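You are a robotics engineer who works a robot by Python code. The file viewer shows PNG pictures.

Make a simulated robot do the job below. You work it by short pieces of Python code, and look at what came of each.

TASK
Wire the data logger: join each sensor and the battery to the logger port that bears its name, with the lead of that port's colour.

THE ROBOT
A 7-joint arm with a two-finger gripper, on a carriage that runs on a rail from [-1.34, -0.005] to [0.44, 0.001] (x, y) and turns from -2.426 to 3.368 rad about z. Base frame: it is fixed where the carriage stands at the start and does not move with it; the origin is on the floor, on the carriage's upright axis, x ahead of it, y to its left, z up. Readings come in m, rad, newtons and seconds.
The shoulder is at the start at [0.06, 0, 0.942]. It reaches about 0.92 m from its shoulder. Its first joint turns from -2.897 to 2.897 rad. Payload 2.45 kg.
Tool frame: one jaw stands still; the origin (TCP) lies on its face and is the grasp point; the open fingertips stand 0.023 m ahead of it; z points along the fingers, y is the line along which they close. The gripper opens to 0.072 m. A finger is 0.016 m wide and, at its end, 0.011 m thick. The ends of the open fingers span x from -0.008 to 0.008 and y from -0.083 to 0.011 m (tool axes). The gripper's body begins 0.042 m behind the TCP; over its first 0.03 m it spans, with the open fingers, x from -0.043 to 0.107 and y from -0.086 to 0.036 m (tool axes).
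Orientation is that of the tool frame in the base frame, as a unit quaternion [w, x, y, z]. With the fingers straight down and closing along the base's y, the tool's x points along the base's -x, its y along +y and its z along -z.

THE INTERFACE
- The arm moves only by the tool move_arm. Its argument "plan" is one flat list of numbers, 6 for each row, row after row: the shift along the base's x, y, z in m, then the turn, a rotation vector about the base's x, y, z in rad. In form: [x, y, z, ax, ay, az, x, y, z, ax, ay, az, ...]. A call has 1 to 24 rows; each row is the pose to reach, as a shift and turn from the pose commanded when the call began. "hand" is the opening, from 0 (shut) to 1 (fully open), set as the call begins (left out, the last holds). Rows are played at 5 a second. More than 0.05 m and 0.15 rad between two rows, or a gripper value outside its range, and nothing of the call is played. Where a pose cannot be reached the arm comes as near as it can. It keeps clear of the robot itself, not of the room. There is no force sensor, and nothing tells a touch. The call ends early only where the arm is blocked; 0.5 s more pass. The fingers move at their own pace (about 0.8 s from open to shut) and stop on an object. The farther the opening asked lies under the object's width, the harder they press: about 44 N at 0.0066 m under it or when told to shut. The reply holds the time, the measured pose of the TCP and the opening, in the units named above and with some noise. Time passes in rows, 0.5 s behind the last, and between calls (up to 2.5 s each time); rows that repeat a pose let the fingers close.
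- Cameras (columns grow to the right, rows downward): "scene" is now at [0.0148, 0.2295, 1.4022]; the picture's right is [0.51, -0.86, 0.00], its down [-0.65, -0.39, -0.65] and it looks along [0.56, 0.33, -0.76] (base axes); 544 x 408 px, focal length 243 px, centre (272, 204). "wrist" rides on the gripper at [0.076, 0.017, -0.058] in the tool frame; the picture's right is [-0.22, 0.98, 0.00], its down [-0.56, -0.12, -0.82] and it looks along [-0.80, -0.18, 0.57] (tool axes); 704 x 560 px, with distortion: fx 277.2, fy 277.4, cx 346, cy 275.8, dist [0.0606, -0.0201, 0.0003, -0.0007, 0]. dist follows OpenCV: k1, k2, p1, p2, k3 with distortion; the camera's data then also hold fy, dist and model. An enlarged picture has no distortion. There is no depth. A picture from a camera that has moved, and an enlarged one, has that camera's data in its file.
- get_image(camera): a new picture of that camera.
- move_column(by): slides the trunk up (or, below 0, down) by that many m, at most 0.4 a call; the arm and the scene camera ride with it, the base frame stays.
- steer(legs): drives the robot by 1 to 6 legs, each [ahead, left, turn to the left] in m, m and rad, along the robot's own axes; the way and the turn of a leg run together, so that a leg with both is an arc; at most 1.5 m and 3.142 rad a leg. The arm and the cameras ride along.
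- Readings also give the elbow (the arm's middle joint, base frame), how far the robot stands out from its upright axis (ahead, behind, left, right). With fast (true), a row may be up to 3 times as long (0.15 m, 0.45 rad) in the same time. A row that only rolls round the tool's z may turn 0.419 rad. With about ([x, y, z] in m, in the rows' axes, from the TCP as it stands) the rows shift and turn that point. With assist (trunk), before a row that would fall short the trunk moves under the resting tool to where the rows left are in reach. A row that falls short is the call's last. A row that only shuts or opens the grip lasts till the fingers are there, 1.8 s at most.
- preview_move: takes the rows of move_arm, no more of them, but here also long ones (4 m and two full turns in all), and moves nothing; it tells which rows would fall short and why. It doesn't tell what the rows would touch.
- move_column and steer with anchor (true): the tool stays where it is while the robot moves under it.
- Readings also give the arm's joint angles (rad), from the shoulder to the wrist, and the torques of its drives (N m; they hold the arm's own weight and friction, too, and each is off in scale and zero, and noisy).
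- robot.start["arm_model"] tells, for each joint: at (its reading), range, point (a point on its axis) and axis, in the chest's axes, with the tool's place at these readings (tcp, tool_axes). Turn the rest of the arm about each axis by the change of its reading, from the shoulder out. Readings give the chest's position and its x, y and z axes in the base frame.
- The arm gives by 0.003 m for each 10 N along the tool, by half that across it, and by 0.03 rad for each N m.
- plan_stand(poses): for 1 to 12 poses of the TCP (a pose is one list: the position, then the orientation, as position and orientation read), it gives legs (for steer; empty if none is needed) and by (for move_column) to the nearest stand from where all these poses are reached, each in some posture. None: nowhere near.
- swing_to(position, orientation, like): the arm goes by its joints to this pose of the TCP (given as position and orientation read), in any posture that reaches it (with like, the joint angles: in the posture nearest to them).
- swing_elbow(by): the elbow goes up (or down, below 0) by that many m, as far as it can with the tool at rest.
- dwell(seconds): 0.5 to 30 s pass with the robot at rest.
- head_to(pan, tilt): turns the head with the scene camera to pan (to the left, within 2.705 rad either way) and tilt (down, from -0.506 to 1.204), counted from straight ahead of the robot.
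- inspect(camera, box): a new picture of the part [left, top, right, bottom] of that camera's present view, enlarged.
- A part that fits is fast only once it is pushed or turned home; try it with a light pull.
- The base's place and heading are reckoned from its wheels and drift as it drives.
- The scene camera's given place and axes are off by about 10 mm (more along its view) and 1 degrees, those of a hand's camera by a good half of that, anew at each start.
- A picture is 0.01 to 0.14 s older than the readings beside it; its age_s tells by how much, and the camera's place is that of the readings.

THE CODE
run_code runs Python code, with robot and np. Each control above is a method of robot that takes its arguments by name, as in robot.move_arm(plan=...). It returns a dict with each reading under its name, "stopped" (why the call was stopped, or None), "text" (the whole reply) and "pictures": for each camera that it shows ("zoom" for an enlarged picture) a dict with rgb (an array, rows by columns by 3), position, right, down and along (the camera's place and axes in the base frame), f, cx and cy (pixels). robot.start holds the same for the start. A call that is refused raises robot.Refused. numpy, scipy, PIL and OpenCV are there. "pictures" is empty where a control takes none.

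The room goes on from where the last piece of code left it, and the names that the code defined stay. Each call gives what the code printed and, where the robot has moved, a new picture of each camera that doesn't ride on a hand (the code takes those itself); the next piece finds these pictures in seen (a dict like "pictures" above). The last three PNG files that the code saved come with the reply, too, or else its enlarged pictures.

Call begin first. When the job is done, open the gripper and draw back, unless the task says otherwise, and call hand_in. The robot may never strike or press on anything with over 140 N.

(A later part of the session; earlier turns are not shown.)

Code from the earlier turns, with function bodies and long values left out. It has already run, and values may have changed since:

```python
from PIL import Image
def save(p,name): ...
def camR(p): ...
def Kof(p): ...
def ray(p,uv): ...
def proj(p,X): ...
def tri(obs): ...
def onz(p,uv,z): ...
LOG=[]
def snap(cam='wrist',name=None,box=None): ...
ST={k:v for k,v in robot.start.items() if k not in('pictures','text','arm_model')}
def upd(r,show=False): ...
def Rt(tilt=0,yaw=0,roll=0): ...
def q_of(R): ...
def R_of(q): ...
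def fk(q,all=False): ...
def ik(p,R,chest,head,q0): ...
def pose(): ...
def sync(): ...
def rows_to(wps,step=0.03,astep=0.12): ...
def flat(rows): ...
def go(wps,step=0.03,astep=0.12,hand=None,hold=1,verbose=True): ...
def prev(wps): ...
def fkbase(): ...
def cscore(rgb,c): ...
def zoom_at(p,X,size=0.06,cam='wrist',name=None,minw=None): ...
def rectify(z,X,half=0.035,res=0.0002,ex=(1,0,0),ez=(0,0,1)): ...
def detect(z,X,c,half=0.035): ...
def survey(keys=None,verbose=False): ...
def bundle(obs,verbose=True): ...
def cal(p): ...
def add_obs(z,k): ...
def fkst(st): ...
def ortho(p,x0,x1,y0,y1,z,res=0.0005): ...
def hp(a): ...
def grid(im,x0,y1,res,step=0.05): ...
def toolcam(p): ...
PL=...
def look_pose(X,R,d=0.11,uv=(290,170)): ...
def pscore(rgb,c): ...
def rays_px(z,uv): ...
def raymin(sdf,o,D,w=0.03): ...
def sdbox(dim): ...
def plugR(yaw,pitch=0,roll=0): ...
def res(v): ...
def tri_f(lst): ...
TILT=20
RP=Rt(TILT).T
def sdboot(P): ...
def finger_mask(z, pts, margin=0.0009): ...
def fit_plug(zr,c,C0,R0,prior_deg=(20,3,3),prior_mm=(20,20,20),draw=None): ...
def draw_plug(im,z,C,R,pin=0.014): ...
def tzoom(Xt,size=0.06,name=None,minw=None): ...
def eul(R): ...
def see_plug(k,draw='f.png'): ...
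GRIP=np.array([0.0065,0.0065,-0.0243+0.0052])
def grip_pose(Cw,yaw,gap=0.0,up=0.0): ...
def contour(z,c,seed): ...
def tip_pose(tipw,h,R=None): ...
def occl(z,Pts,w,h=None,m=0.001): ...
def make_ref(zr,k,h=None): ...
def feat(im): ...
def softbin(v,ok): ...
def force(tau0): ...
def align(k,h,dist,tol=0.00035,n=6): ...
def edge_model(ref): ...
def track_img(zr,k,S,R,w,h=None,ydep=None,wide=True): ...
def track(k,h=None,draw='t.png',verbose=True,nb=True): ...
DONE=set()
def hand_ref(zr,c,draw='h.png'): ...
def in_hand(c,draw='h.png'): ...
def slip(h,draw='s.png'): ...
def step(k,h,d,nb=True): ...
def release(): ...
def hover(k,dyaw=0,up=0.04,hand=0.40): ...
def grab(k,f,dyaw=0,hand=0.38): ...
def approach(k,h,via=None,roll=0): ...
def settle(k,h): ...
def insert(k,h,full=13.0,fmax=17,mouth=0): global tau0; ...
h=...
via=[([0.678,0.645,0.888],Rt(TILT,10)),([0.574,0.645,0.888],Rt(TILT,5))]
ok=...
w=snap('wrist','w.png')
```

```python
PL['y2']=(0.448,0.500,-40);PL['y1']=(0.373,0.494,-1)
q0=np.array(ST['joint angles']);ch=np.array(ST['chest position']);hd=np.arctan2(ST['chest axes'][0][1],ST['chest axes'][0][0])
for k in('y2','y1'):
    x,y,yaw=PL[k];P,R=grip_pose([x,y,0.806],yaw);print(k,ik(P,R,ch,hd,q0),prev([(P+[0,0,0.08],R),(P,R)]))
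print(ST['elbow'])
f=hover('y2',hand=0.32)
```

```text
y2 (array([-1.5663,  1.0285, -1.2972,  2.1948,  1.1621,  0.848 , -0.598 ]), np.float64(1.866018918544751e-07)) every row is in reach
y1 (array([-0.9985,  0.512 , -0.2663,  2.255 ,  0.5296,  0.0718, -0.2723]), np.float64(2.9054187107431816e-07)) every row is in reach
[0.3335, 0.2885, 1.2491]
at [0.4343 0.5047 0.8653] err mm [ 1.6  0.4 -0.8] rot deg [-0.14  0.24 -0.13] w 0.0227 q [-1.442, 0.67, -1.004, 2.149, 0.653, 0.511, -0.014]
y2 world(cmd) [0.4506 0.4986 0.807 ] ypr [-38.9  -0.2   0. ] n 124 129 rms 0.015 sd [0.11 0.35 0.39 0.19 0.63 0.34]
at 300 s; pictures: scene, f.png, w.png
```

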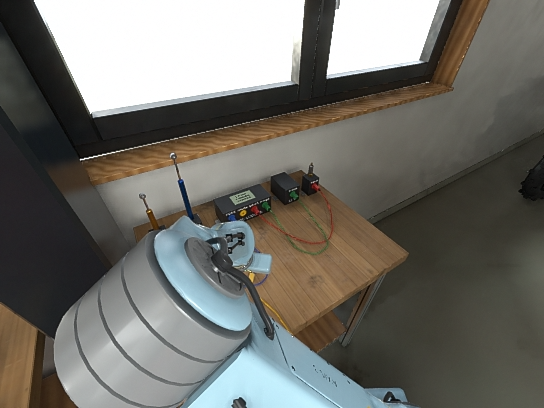

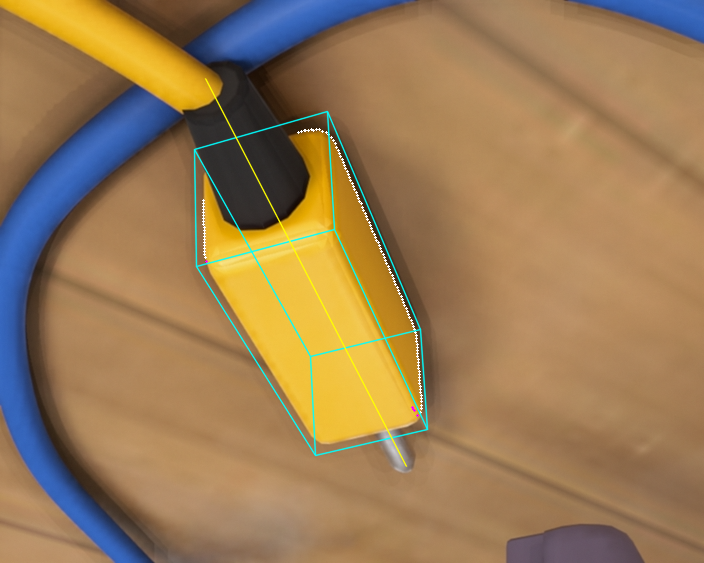

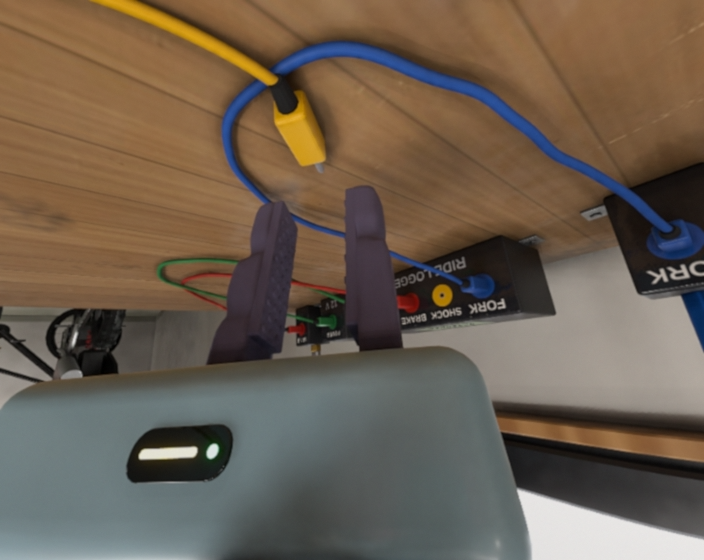

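```python
_ps=pscore
def pscore(rgb,c): return _ps(rgb,c)+(0.12 if c=='y' else 0)
print(ST['elbow'])
f=see_plug('y2')
def grab(k,f,dyaw=0,hand=0.38,gap=0.006):
    yaw=f['yaw']+dyaw
    P,R=grip_pose(f['Cw'],yaw,gap=gap,up=0.014)
    go([(P+[0,0,0.015],R),(P,R)],step=0.010,hand=hand,hold=2,verbose=False)
    f2=see_plug(k)
    if f2['n']<0.75*f2['of'] or np.linalg.norm(f2['Cw']-f['Cw'])>0.005: print('doubtful fit');return None
    P0,_=grip_pose(f2['Cw'],yaw,gap=0.0035,up=0.011)
    P,R=grip_pose(f2['Cw'],yaw,gap=0.0035);P2,_=grip_pose(f2['Cw'],yaw,gap=0.0006)
    go([(P0,R),(P,R),(P2,R)],step=0.004,verbose=False)
    f3=see_plug(k);c=RP.T@f3['C'];print('before closing',np.round(c*1e3,1))
    if f3['n']>0.75*f3['of'] and np.abs(c-GRIP-[0.0006,0,0]).max()>0.0015 and np.abs(c-GRIP).max()<0.004:
        P2,_=grip_pose(f3['Cw'],yaw,gap=0.0006);go([(P2,R)],step=0.004,verbose=False)
        f3=see_plug(k);c=RP.T@f3['C'];print('before closing',np.round(c*1e3,1))
    go([(P2,R)],hand=0.24,hold=1,verbose=False)
    go([(P2,R)],hand=0.0,hold=4)
    go([(P2+[0,0,0.012],R),(P2+[0,0,0.04],R)],step=0.012,hold=2,verbose=False)
    return in_hand(k[0])
if f['n']>170:
    h=grab('y2',f,hand=0.31,gap=0.0045);snap('wrist','w.png');print(ST['elbow'])
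```

```text
[0.2709, 0.2427, 1.2476]
y2 world(cmd) [0.4505 0.4985 0.8071] ypr [-39.   -0.2  -0.2] n 219 221 rms 0.023 sd [0.07 0.2  0.2  0.13 0.35 0.33]
y2 world(cmd) [0.4501 0.499  0.8067] ypr [-38.9  -0.4  -0.4] n 156 172 rms 0.022 sd [0.08 0.29 0.21 0.15 0.4  0.51]
y2 world(cmd) [0.4501 0.4989 0.8068] ypr [-39.9  -0.1  -0.2] n 80 92 rms 0.027 sd [0.22 0.34 0.39 0.8  1.31 0.67]
before closing [  7.2   6.5 -19. ]
at [0.4436 0.4983 0.8253] err mm [ 3.1 -0.1 -0.5] rot deg [0.21 0.05 0.26] w 0.0118 q [-1.302, 0.67, -0.815, 2.206, 0.81, 0.323, -0.096]
in hand [  6.63   7.09 -19.26] ypr [ 0.14 -0.28 -1.29] tip [  6.57  35.09 -19.4 ] n 99 103 rms 0.035 sd [0.21 0.35 0.42 0.79 1.55 0.66]
[0.2853, 0.2383, 1.2543]
at 307 s; pictures: scene, f.png, h.png, w.png
```

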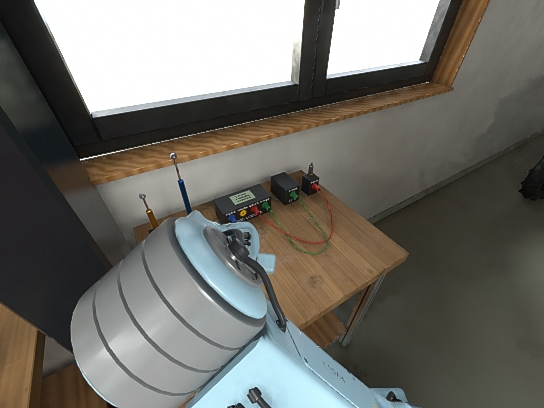

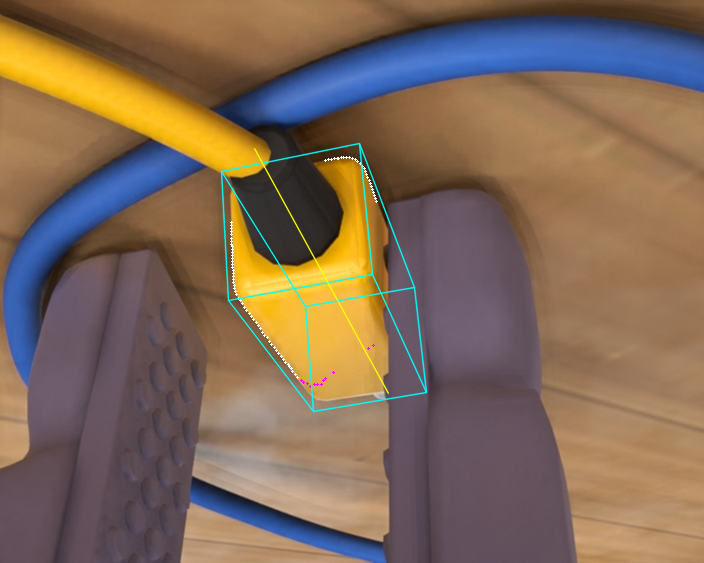

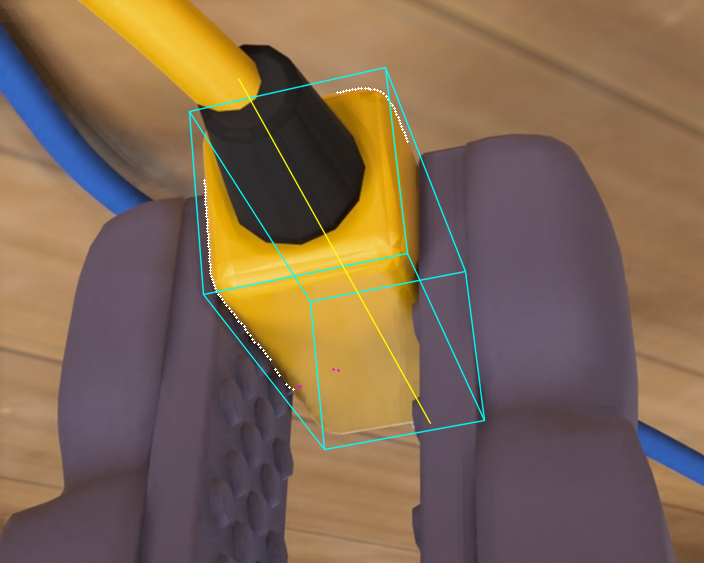

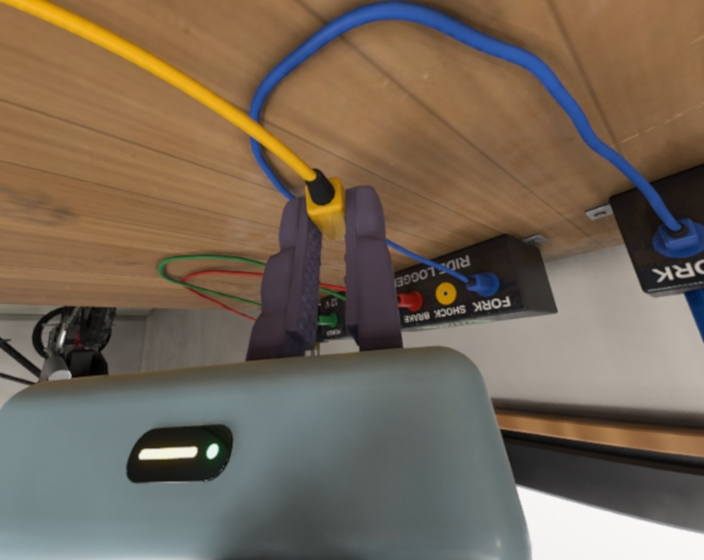

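```python
go([([0.47,0.54,0.885],Rt(TILT,-25)),([0.525,0.61,0.88],Rt(TILT,0)),([0.527,0.64,0.866],Rt(TILT,0))],step=0.015,astep=0.08,hold=2)
print(slip(h));h=in_hand('y');w=snap('wrist','w.png')
```

```text
at [0.5267 0.6412 0.8661] err mm [-0.3  1.2  0.1] rot deg [ 0.2   0.22 -0.29] w 0.0118 q [-0.728, 0.698, -0.482, 1.726, 0.583, 0.609, -0.869]
rear du 0 dv 0 (1.00); front du 0 dv -1 (0.89)
in hand [  6.78   7.16 -19.55] ypr [-0.68 -0.83 -0.77] tip [  7.12  35.16 -19.96] n 132 135 rms 0.029 sd [0.09 0.31 0.19 0.17 0.36 0.45]
at 310 s; pictures: scene, s.png, h.png, w.png
```

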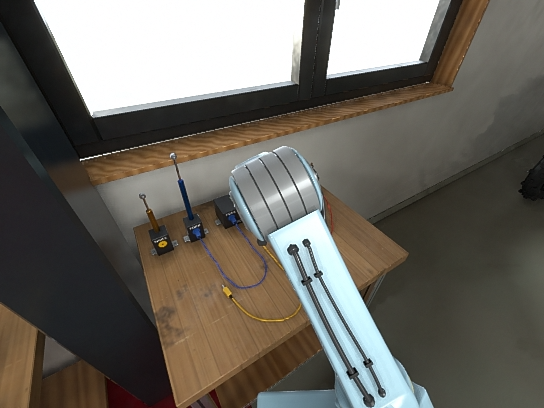

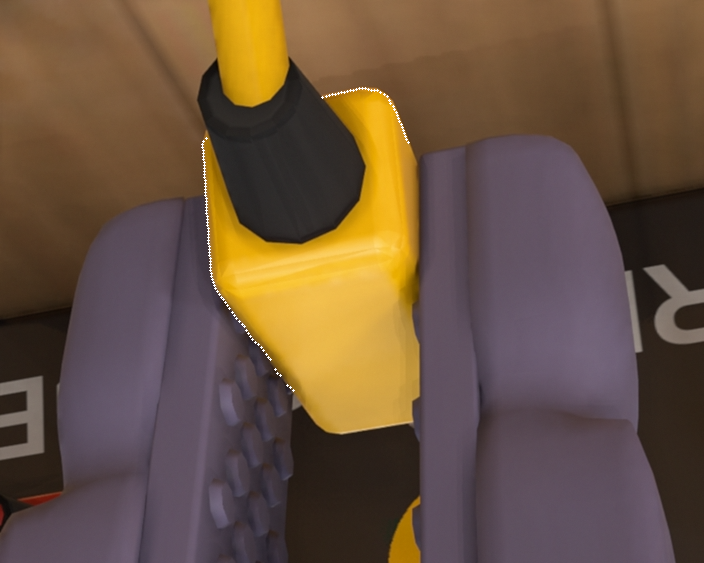

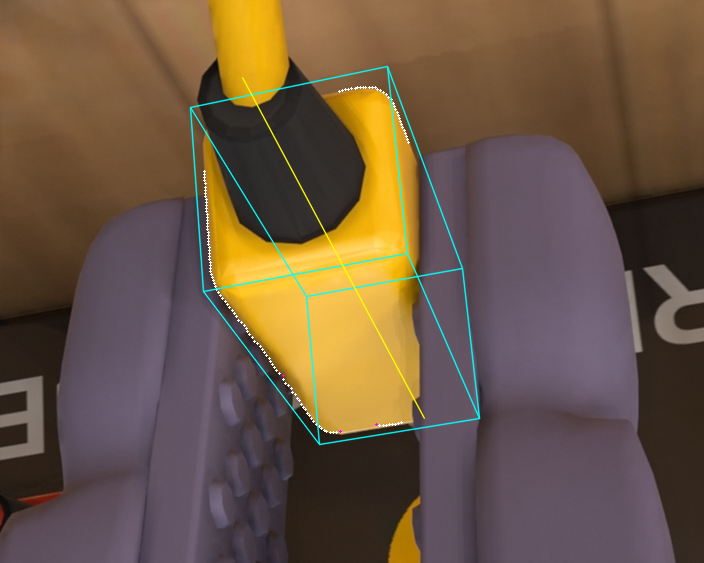

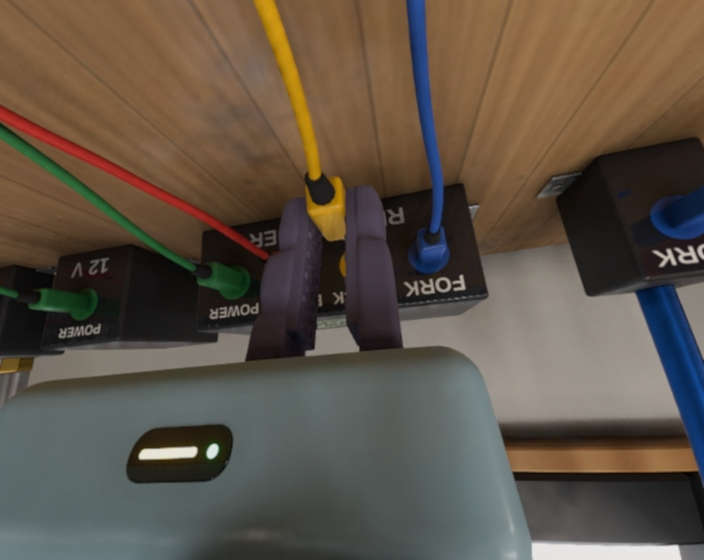

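```python
FILLED=set(DONE);DONE=set()
t=approach('Lshock',h);w=snap('wrist','w.png')
```

```text
at [0.5313 0.6531 0.8644] err mm [ 1.8  1.  -0.7] rot deg [-0.23  0.05 -0.03] w 0.0118 q [-0.714, 0.723, -0.475, 1.686, 0.576, 0.62, -0.873]
rear du 0 dv 0 (1.00); front du 0 dv 0 (1.00)
Lshock hole-tip [-0.65 34.83  1.09] n 445 445 | alone [-0.6 35.1  1. ]  | Lfork [-0.5 34.6  1.3] | Lpow [-0.4 34.5  1.4]
Lshock hole-tip [-0.38  9.87 -1.44] n 485 485 | alone [-0.4 10.  -1.5]  | Lfork [-0.2  9.7 -1.2] | Lpow [ 0.   9.7 -1.2]
Lshock hole-tip [ 0.42  3.96 -0.11] n 462 462 | alone [ 0.4  4.1 -0.1]  | Lfork [0.5 3.8 0.1] | Lpow [0.8 3.9 0.2]
at 313 s; pictures: scene, s.png, t.png, w.png
```

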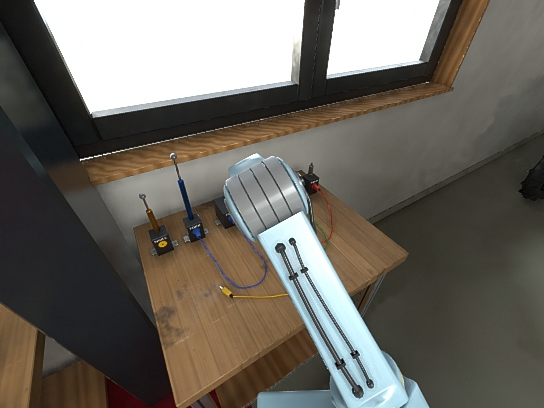

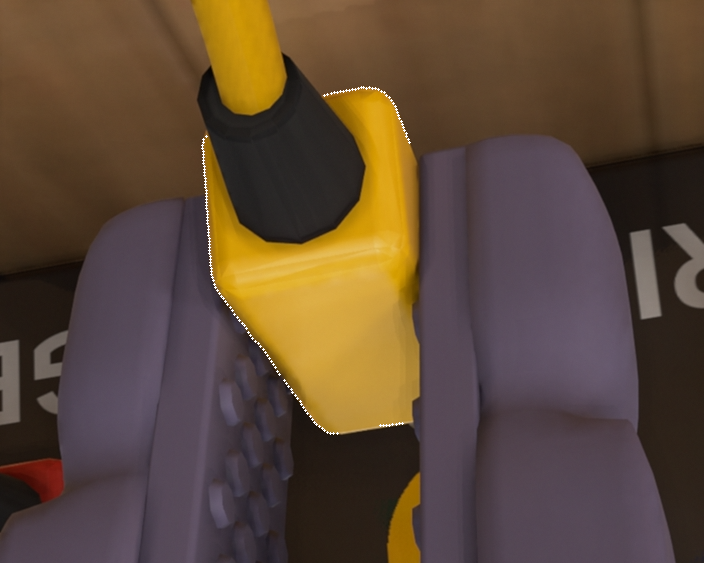

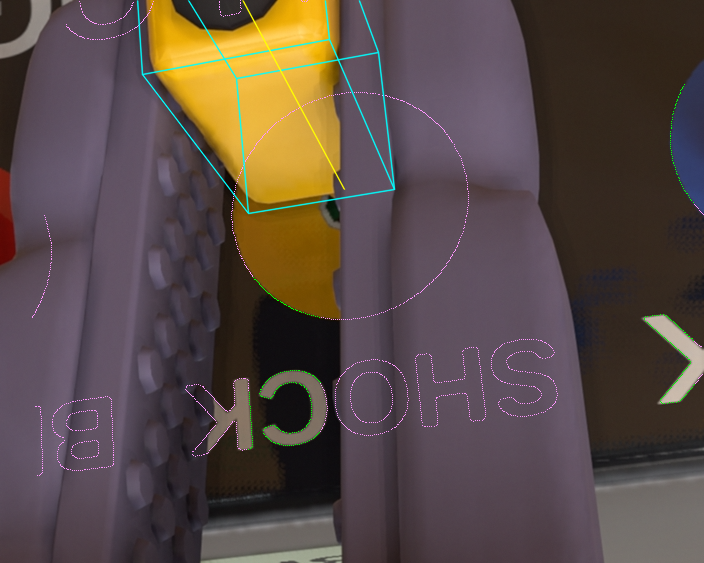

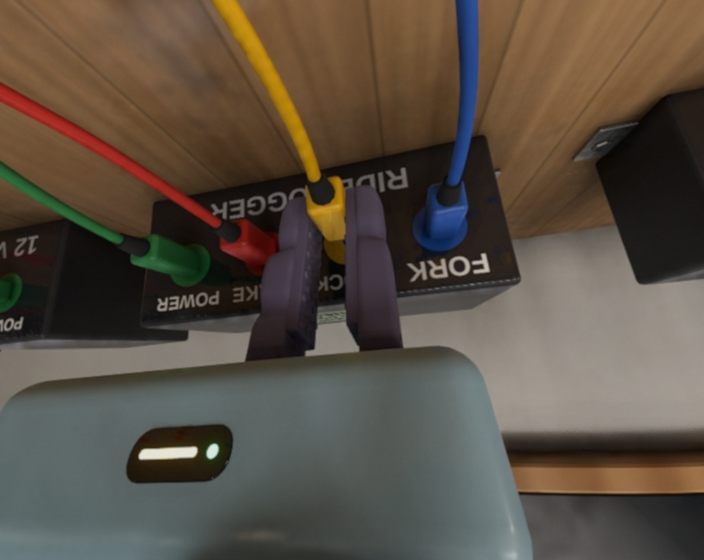

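```python
ok=insert('Lshock',h);print(ok)
if ok: ok=settle('Lshock',h)
```

```text
cmd [0.5285 0.6858 0.8648] hole-tip [ 0.55  1.5  -0.27] n 454 F [ 0.2 -0.5  0.4] err [ 0.2 -0.1 -0.8] rear du 0 dv 0 (1.00); front du 0 dv -1 (0.99)
cmd [0.5285 0.6878 0.8648] hole-tip [ 0.3  -0.71 -0.16] n 449 F [ 0.3 -0.4  0.2] err [ 0.  -0.1  0.3] rear du 0 dv 0 (1.00); front du 0 dv -1 (1.00)
cmd [0.5285 0.6898 0.8648] hole-tip [-0.06 -2.56 -0.14] n 441 F [ 0.  -0.   0.7] err [ 0.  -0.8 -1.2] rear du 0 dv 0 (1.00); front du 0 dv -1 (1.00)
cmd [0.5285 0.6918 0.8648] hole-tip [-0.06 -4.21 -0.17] n 426 F [-0.5  2.3  1.3] err [ 1.1  0.4 -0.2] rear du 0 dv 0 (1.00); front du 0 dv -1 (0.99)
cmd [0.5285 0.6938 0.8648] hole-tip [-0.05 -5.76 -0.18] n 423 F [0.2 2.3 2.3] err [ 0.3 -0.1 -2.1] rear du -1 dv 0 (1.00); front du 0 dv -1 (0.99)
cmd [0.5285 0.6958 0.8648] hole-tip [-0.04 -7.32 -0.18] n 415 F [-0.7  3.1  0.3] err [-0.4 -0.4 -0.3] rear du -1 dv 0 (1.00); front du 0 dv -1 (0.98)
cmd [0.5285 0.6978 0.8648] hole-tip [-0.   -8.43 -0.18] n 407 F [-0.   6.  -0.1] err [ 1.1 -1.4 -0.9] rear du -1 dv 0 (1.00); front du 0 dv -1 (0.98)
cmd [0.5285 0.6998 0.8648] hole-tip [-0.08 -9.3  -0.17] n 425 F [0.2 8.6 0.2] err [ 0.9 -3.3  0. ] rear du -1 dv 0 (1.00); front du 0 dv -1 (0.96)
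cmd [0.5285 0.7018 0.8648] hole-tip [ -0.08 -11.73  -0.17] n 423 F [-0.7  7.3  1. ] err [ 0.7 -2.5 -0.9] rear du -1 dv 0 (1.00); front du 0 dv -1 (0.95)
cmd [0.5285 0.7038 0.8648] hole-tip [ -0.12 -13.63  -0.16] n 446 F [-0.1  7.1  1.5] err [ 1.9 -3.3 -1.1] rear du -1 dv 0 (1.00); front du 0 dv -1 (0.98)
cmd [0.5285 0.7053 0.8648] hole-tip [ -0.1  -13.76  -0.16] n 441 F [ 0.6 12.3 -1.1] err [ 1.9 -4.6 -1. ] rear du -1 dv 0 (1.00); front du 0 dv -2 (0.97)
cmd [0.5285 0.7068 0.8648] hole-tip [ -0.09 -13.71  -0.1 ] n 437 F [ 0.2 15.3  1.1] err [ 1.9 -6.1 -0.9] rear du -1 dv 0 (1.00); front du 0 dv -2 (0.97)
cmd [0.5285 0.7083 0.8648] hole-tip [ -0.13 -13.75  -0.13] n 441 F [ 0.1 20.5 -0.7] err [ 1.8 -7.5 -0.9] rear du -1 dv 0 (1.00); front du 0 dv -2 (0.97)
stopped at depth 13.749693287143481
True
cmd [0.5285 0.7032 0.8648] hole-tip [ -0.1  -13.7   -0.21] n 448 F [-0.8  7.7 -1.1] err [ 1.8 -2.6 -1.1] rear du -1 dv 0 (1.00); front du 0 dv -2 (0.97)
cmd [0.5285 0.7024 0.8648] hole-tip [ -0.1  -13.8   -0.19] n 433 F [-0.4  4.  -0.8] err [ 1.9 -1.9 -1.2] rear du -1 dv 0 (1.00); front du 0 dv -2 (0.98)
cmd [0.5285 0.7016 0.8648] hole-tip [ -0.09 -13.77  -0.15] n 432 F [-1.5 -0.3  1.6] err [ 1.9 -1.1 -1.2] rear du -1 dv 0 (1.00); front du 0 dv -2 (0.97)
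cmd [0.5285 0.7008 0.8648] hole-tip [ -0.08 -13.77  -0.14] n 426 F [-2.9 -1.6  1.5] err [ 1.8 -0.3 -1.3] rear du -1 dv 0 (1.00); front du 0 dv -2 (0.98)
cmd [0.5285 0.7    0.8648] hole-tip [ -0.08 -13.78  -0.16] n 425 F [-1.8 -3.   1.3] err [ 1.9  0.5 -1.3] rear du -1 dv 0 (1.00); front du 0 dv -2 (0.98)
holds
cmd [0.5285 0.703  0.8648] hole-tip [ -0.12 -13.72  -0.2 ] n 454 F [-0.2  5.2  1.4] err [ 1.9 -2.4 -1.1] rear du -1 dv 0 (1.00); front du 0 dv -2 (0.97)
cmd [0.5285 0.7015 0.8648] hole-tip [ -0.09 -13.8   -0.15] n 428 F [-0.5  0.   0.7] err [ 1.9 -1.  -1.3] rear du -1 dv 0 (1.00); front du 0 dv -2 (0.97)
at 324 s; pictures: scene, t.png, s.png
```

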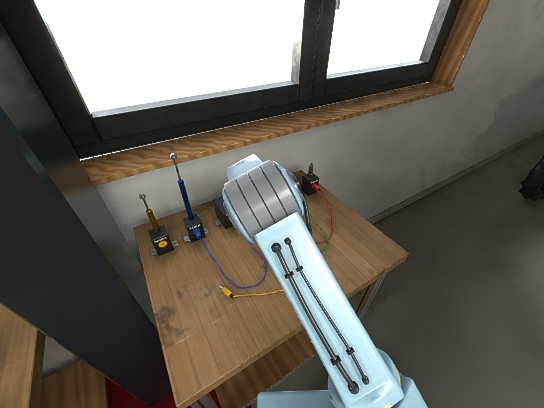

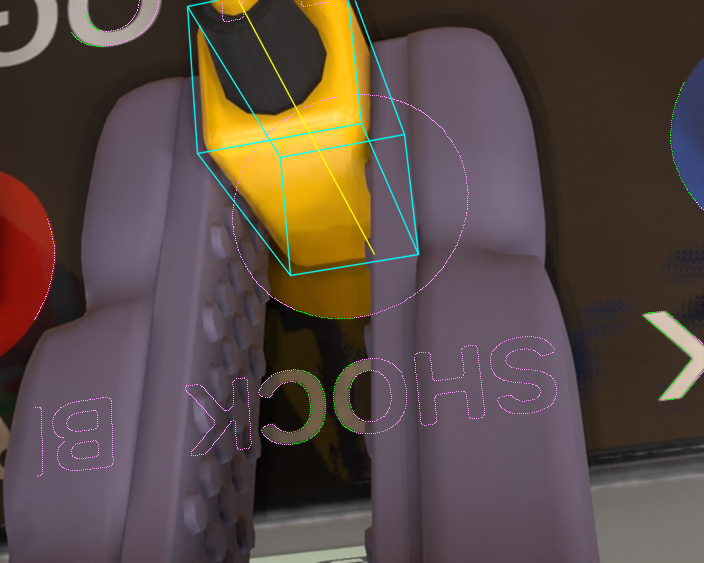

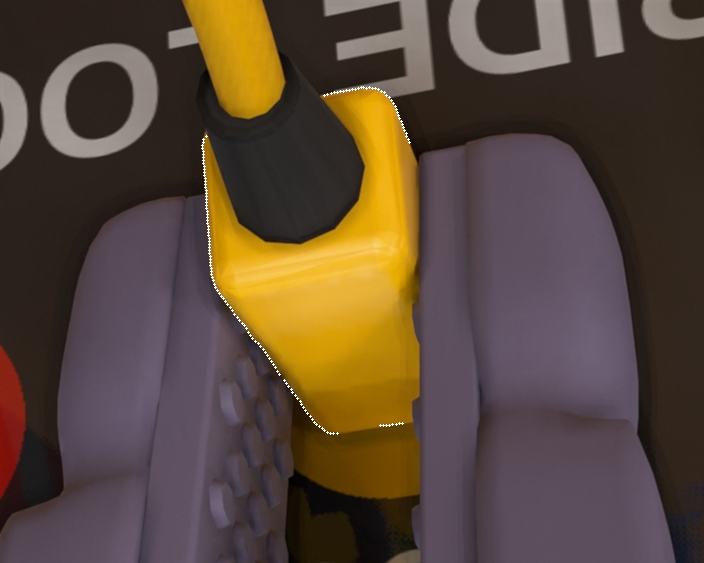

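```python
release();FILLED.add('Lshock')
go([([0.48,0.60,0.97],Rt(5)),([0.38,0.50,0.96],Rt(-20))],hand=0.4);upd(robot.dwell(seconds=0.5))
w=snap('wrist','w.png');print(ST['elbow'])
Image.fromarray(grid(ortho(cal(w),0.28,0.63,0.38,0.62,0.806,res=0.00035),0.28,0.62,0.00035,0.02)).save('m.png')
```

```text
at [0.5263 0.6606 0.9037] err mm [ 1.3 -0.2  0.9] rot deg [-0.23  0.05 -0.03] w 0.0208 q [-0.742, 0.686, -0.515, 1.623, 0.464, 0.726, -0.805]
at [0.3813 0.5002 0.9599] err mm [ 1.3  0.2 -0.1] rot deg [ 0.21  0.07 -0.09] w 0.0287 q [-1.114, 0.565, -0.628, 1.679, -0.164, 1.63, -0.625]
[0.3462, 0.2661, 1.2718]
at 331 s; pictures: scene, w.png, m.png
```

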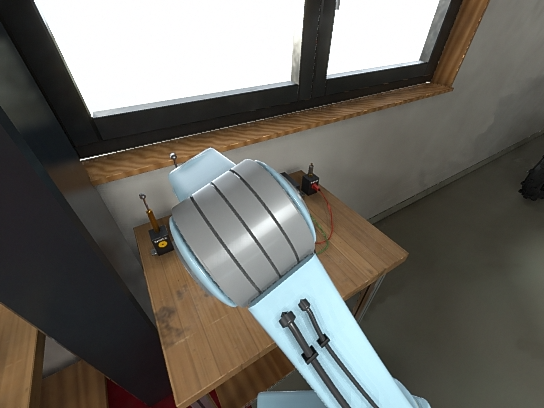

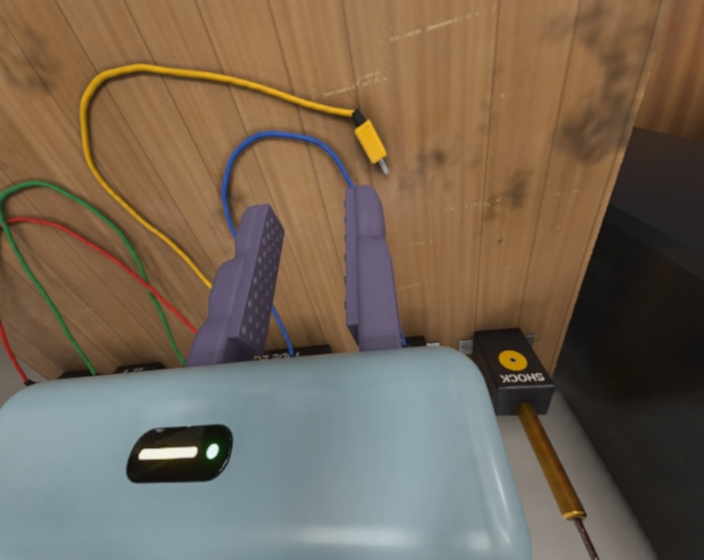

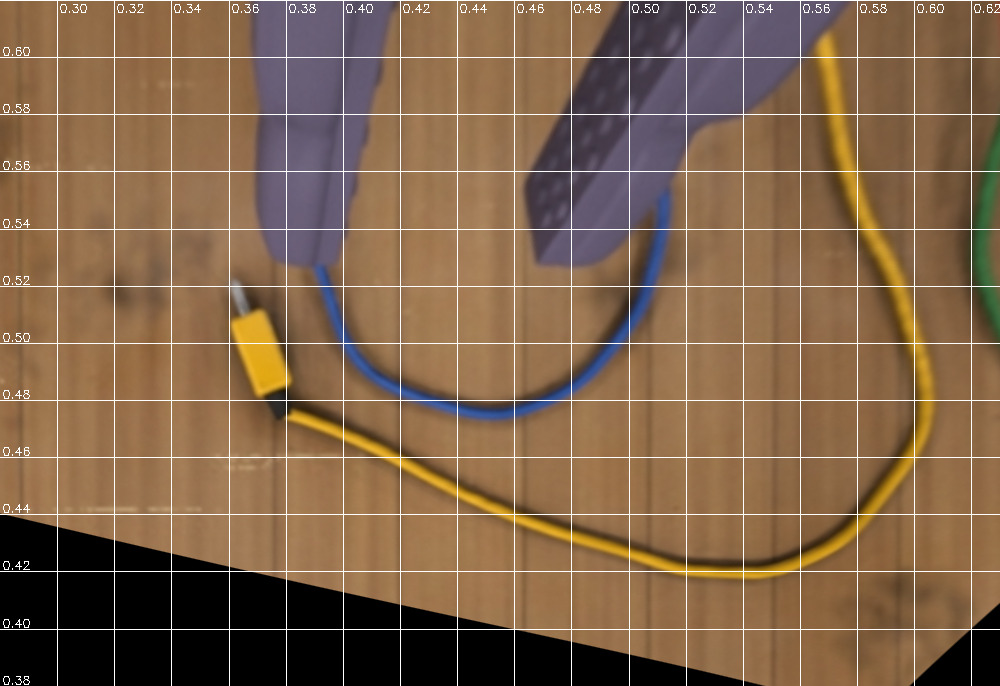

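```python
PL['y1']=(0.372,0.495,21)
q0=np.array(ST['joint angles'])
x,y,yaw=PL['y1'];P,R=grip_pose([x,y,0.806],yaw);print(ik(P,R,ch,hd,q0),prev([(P+[0,0,0.08],R),(P,R)]))
f=hover('y1',hand=0.30);print(ST['elbow'])
if f['n']>150 and f['n']>0.8*f['of']:
    h=grab('y1',f,hand=0.295,gap=0.004);snap('wrist','w.png');print(ST['elbow'])
```

```text
(array([-1.4972,  0.7747, -1.0414,  2.264 ,  1.3898,  0.809 , -1.8134]), np.float64(3.487408703707742e-07)) every row is in reach
at [0.3625 0.4858 0.8652] err mm [ 1.7  2.1 -0.9] rot deg [-0.03 -0.    0.1 ] w 0.0216 q [-0.942, 0.408, -0.253, 2.236, 0.7, 0.257, -0.946]
y1 world(cmd) [0.3715 0.4945 0.8064] ypr [21.   0.4  0.1] n 228 228 rms 0.018 sd [0.06 0.2  0.2  0.12 0.37 0.29]
[0.3948, 0.2353, 1.3012]
y1 world(cmd) [0.3723 0.4957 0.8067] ypr [20.9  0.3 -0. ] n 192 193 rms 0.027 sd [0.06 0.22 0.16 0.14 0.3  0.34]
y1 world(cmd) [0.3726 0.4959 0.8062] ypr [21.4 -0.3 -0.3] n 78 90 rms 0.040 sd [0.13 0.41 0.25 0.29 0.43 0.58]
before closing [  7.5   6.5 -19.6]
at [0.3682 0.4887 0.8251] err mm [ 0.2  1.6 -0.7] rot deg [-0.03 -0.    0.13] w 0.0116 q [-0.712, 0.492, 0.007, 2.26, 0.838, 0.08, -1.033]
in hand [  6.75   6.85 -19.57] ypr [0.02 0.08 0.12] tip [  6.74  34.85 -19.53] n 102 106 rms 0.026 sd [0.15 0.27 0.29 0.61 1.18 0.49]
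[0.3994, 0.2379, 1.2976]
at 341 s; pictures: scene, f.png, h.png, w.png
```

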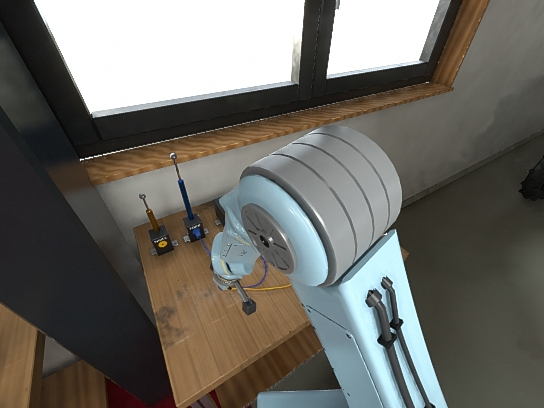

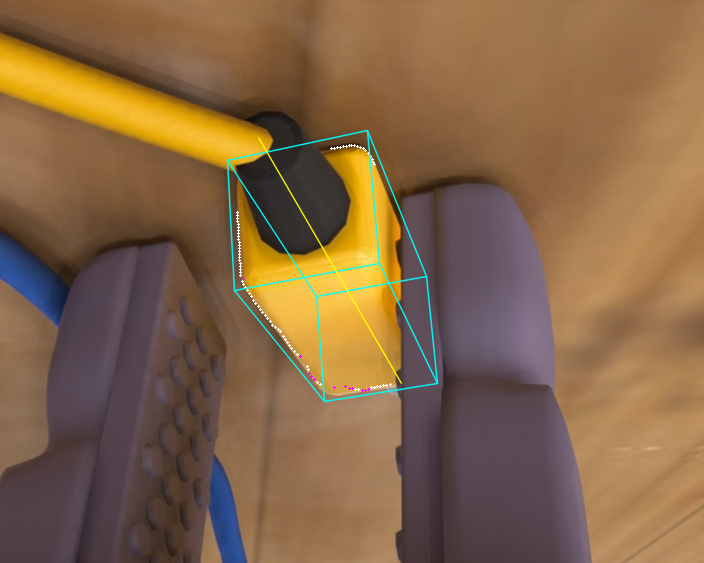

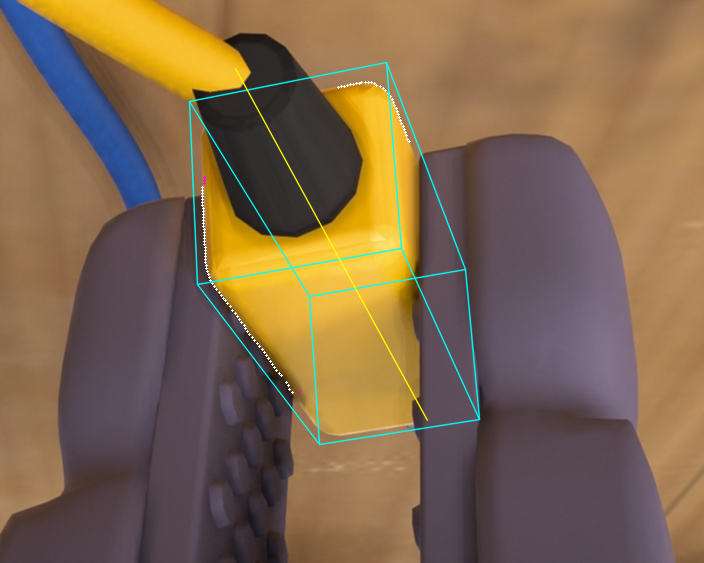

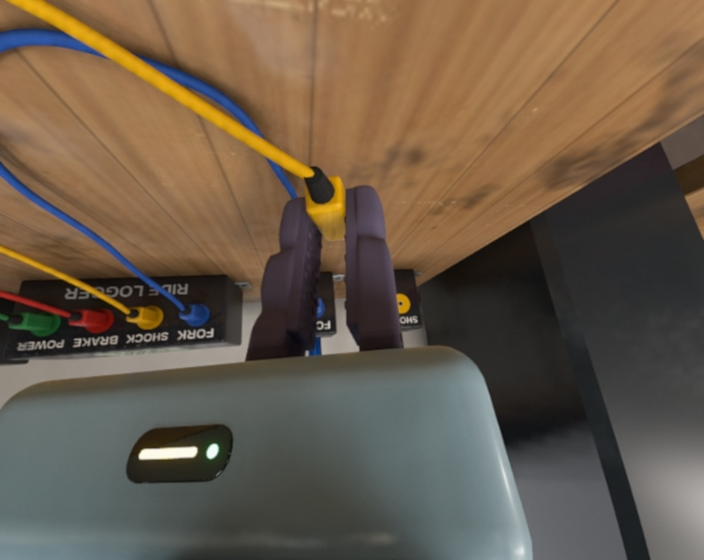

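```python
w1=LOG[-1]
go([([0.365,0.50,0.92],Rt(TILT,21)),([0.31,0.56,0.92],Rt(TILT,15)),([0.265,0.60,0.89],Rt(TILT,5))],step=0.015,astep=0.08,hold=2)
w2=snap('wrist','w.png');print(ST['elbow'],slip(h))
o,v=ray(cal(w1),(590,400));print([o+v*(y-o[1])/v[1] for y in (0.62,0.65,0.68)])
```

```text
at [0.2655 0.6014 0.8883] err mm [ 0.5  1.4 -1.7] rot deg [-0.18  0.04 -0.13] w 0.0116 q [-1.332, 0.693, -0.648, 1.723, 0.431, 0.648, -0.363]
[0.2784, 0.2668, 1.2339] rear du 0 dv 0 (1.00); front du 0 dv 0 (0.89)
[array([0.1479, 0.62  , 0.9495]), array([0.1159, 0.65  , 0.9567]), array([0.084, 0.68 , 0.964])]
at 345 s; pictures: scene, w.png, s.png
```

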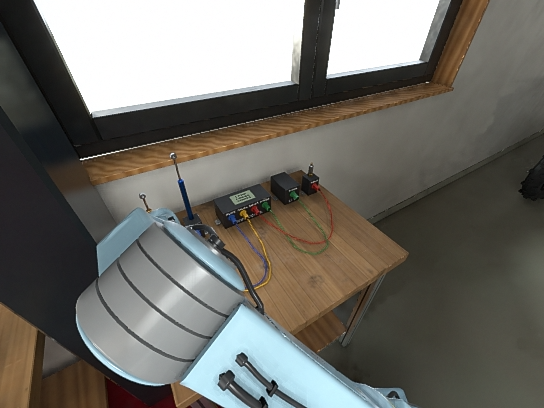

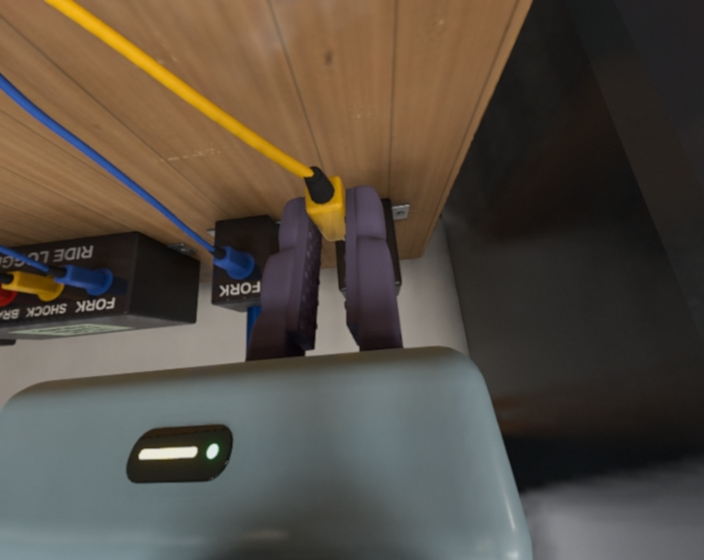

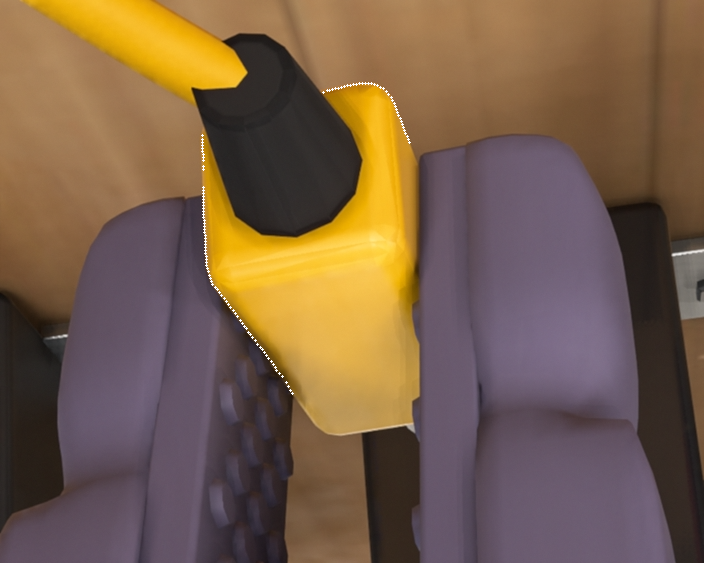

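```python
go([([0.254,0.642,0.866],Rt(TILT,0))],step=0.012,hold=2)
h2=in_hand('y',draw='h.png');print(ST['elbow'])
if h2['n']>110 and np.linalg.norm(h2['tip']-h['tip'])<0.0015: h=h2
t=approach('shock',h);w=snap('wrist','w.png')
```

```text
at [0.2538 0.6422 0.8666] err mm [-0.2  0.2  0.6] rot deg [ 0.12  0.11 -0.15] w 0.0116 q [-1.306, 0.824, -0.663, 1.564, 0.438, 0.71, -0.271]
in hand [  6.7    6.53 -19.31] ypr [-0.07  0.4  -0.26] tip [  6.73  34.53 -19.12] n 110 114 rms 0.034 sd [0.18 0.31 0.35 0.66 1.29 0.58]
[0.2576, 0.2956, 1.1926]
at [0.2573 0.6537 0.8649] err mm [ 0.8  1.6 -0.7] rot deg [ 0.12 -0.03 -0.04] w 0.0116 q [-1.278, 0.84, -0.653, 1.527, 0.431, 0.728, -0.284]
rear du 0 dv 0 (1.00); front du 0 dv 0 (0.99)
shock hole-tip [-0.95 34.26 -0.14] n 198 198 | alone [-0.7 35.2 -0.3]  | fork [-1.1 34.3  0.1]
shock hole-tip [ 1.78 10.04 -0.81] n 263 263 | alone [ 1.7  9.7 -0.7]  | fork [ 1.6 10.1 -0.5]
shock hole-tip [-0.    4.2   0.12] n 254 254 | alone [-0.2  3.3  0.4]  | fork [-0.2  4.3  0.3]
at 349 s; pictures: scene, s.png, t.png, w.png
```

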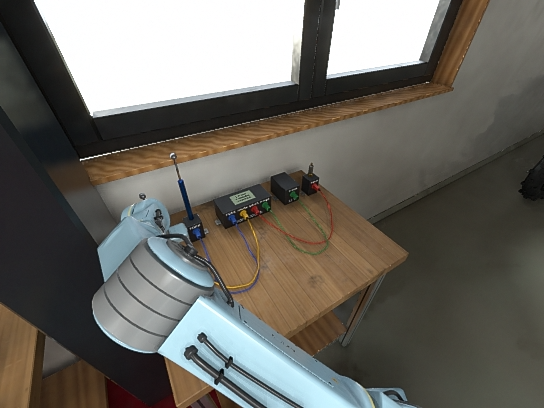

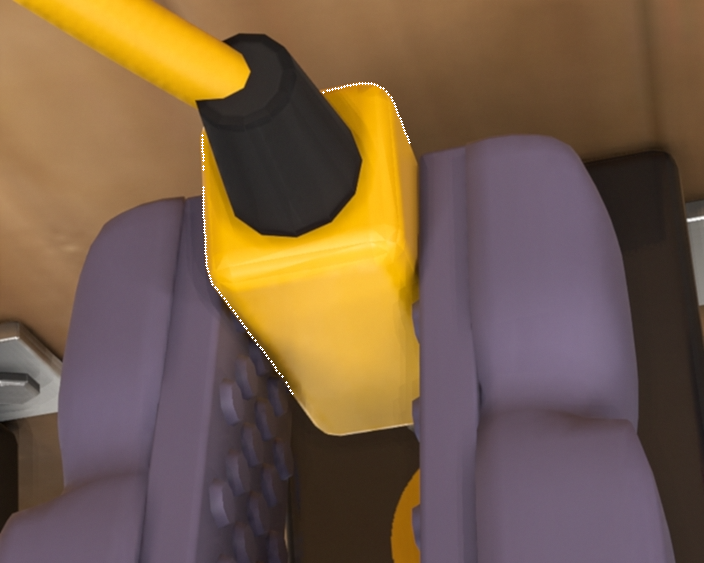

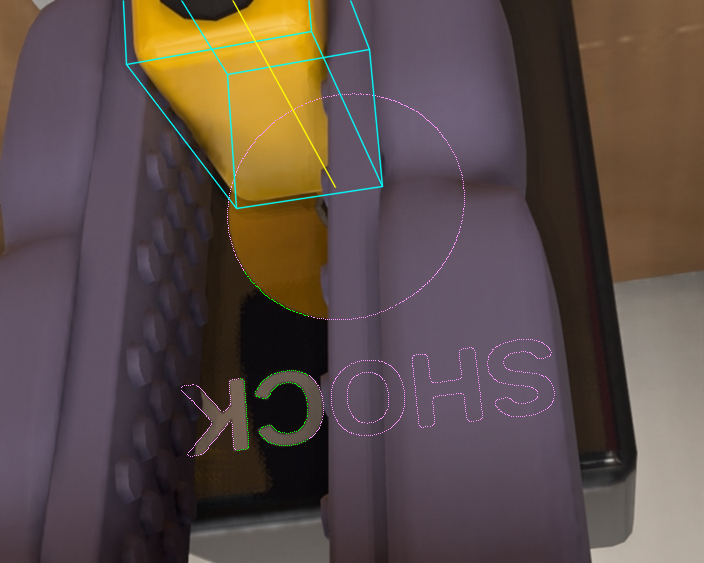

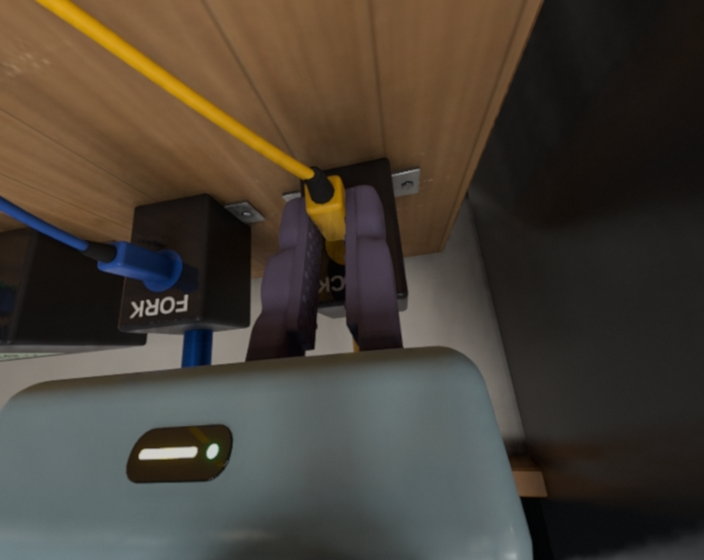

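```python
ok=insert('shock',h);print(ok)
if ok: ok=settle('shock',h)
```

```text
cmd [0.2573 0.6854 0.8647] hole-tip [-1.29  2.43  0.16] n 238 F [-0.2  0.3 -0.3] err [ 0.4 -0.2 -1.5] rear du 0 dv 0 (1.00); front du 0 dv -1 (0.96)
cmd [0.2573 0.6874 0.8647] hole-tip [-1.01 -0.34  0.32] n 248 F [-0.4  1.  -0.1] err [ 0.5 -0.1 -1. ] rear du 0 dv 0 (1.00); front du 0 dv -1 (0.96)
cmd [0.2573 0.6894 0.8647] hole-tip [ 0.13 -2.47  0.13] n 234 F [1.4 2.1 1.8] err [ 0.6  0.  -1.7] rear du 0 dv 0 (1.00); front du 0 dv -1 (0.96)
cmd [0.2573 0.6914 0.8647] hole-tip [ 0.26 -3.79  0.09] n 218 F [0.9 2.5 1.3] err [-0.8 -0.7 -0.9] rear du 0 dv 0 (1.00); front du 0 dv -1 (0.96)
cmd [0.2573 0.6934 0.8647] hole-tip [ 0.19 -6.12  0.12] n 206 F [1.1 3.6 0.1] err [ 0.   0.  -0.8] rear du 0 dv 0 (1.00); front du 0 dv -2 (0.95)
cmd [0.2573 0.6954 0.8647] hole-tip [ 0.16 -7.33  0.17] n 203 F [2.  3.8 1.7] err [-1.2 -2.1  0.2] rear du 0 dv 0 (1.00); front du 0 dv -1 (0.94)
cmd [0.2573 0.6974 0.8647] hole-tip [ 0.24 -8.28  0.09] n 200 F [1.3 7.4 1.9] err [-1.  -1.2  0.5] rear du 0 dv 0 (1.00); front du 0 dv -1 (0.95)
cmd [0.2573 0.6994 0.8647] hole-tip [ 0.36 -8.73 -0.06] n 197 F [1.5 9.5 2.2] err [-1.3 -2.8 -0.6] rear du 0 dv 0 (1.00); front du 0 dv -2 (0.95)
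cmd [0.2573 0.7014 0.8647] hole-tip [  0.23 -11.78   0.14] n 187 F [1.7 9.2 0.1] err [-1.8 -2.  -0.9] rear du 0 dv 0 (1.00); front du 0 dv -2 (0.93)
cmd [0.2573 0.7034 0.8647] hole-tip [  0.25 -13.51   0.09] n 200 F [1.7 7.8 2.7] err [ 0.3 -2.3  0. ] rear du 0 dv 0 (1.00); front du 0 dv -2 (0.96)
cmd [0.2573 0.7049 0.8647] hole-tip [  0.34 -13.52  -0.01] n 200 F [ 0.7 10.1  3.2] err [ 0.2 -3.6  0. ] rear du 0 dv 0 (1.00); front du 0 dv -2 (0.96)
cmd [0.2573 0.7064 0.8647] hole-tip [  0.21 -14.05   0.19] n 199 F [ 1.3 15.4  3.1] err [ 0.2 -5.   0.1] rear du 0 dv 0 (1.00); front du 0 dv -2 (0.96)
cmd [0.2573 0.7079 0.8647] hole-tip [  0.15 -14.05   0.2 ] n 199 F [ 1.2 19.6  3.3] err [ 0.3 -6.4  0.2] rear du 0 dv 0 (1.00); front du 0 dv -2 (0.96)
stopped at depth 14.05403629193433
True
cmd [0.2573 0.703  0.8647] hole-tip [  0.22 -13.99   0.09] n 197 F [0.9 8.1 2.2] err [ 0.3 -1.7  0. ] rear du 0 dv 0 (1.00); front du 0 dv -2 (0.96)
cmd [0.2573 0.7022 0.8647] hole-tip [  0.24 -13.86   0.06] n 198 F [2.4 3.3 2.3] err [ 0.4 -1.  -0.1] rear du 0 dv 0 (1.00); front du 0 dv -2 (0.96)
cmd [0.2573 0.7014 0.8647] hole-tip [  0.23 -13.96   0.06] n 198 F [2.1 0.8 2.3] err [ 0.4 -0.2 -0.2] rear du 0 dv 0 (1.00); front du 0 dv -2 (0.96)
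cmd [0.2573 0.7006 0.8647] hole-tip [  0.22 -13.99   0.07] n 198 F [2.2 0.4 2.3] err [ 0.4  0.6 -0.2] rear du 0 dv 0 (1.00); front du 0 dv -2 (0.96)
cmd [0.2573 0.6998 0.8647] hole-tip [  0.24 -14.01   0.07] n 198 F [ 1.9 -2.   0.9] err [ 0.4  1.3 -0.3] rear du 0 dv 0 (1.00); front du 0 dv -2 (0.96)
cmd [0.2573 0.699  0.8647] hole-tip [  0.2  -14.02   0.08] n 198 F [ 2.3 -5.2  0.5] err [ 0.4  2.  -0.4] rear du 0 dv 0 (1.00); front du 0 dv -2 (0.96)
holds
cmd [0.2573 0.702  0.8647] hole-tip [  0.31 -13.69   0.03] n 197 F [0.9 1.7 2.3] err [ 0.3 -0.8 -0.2] rear du 0 dv 0 (1.00); front du 0 dv -2 (0.96)
cmd [0.2573 0.7005 0.8647] hole-tip [  0.19 -13.91   0.12] n 198 F [2.1 1.  0.6] err [ 0.4  0.6 -0.3] rear du 0 dv 0 (1.00); front du 0 dv -2 (0.96)
at 361 s; pictures: scene, t.png, s.png
```

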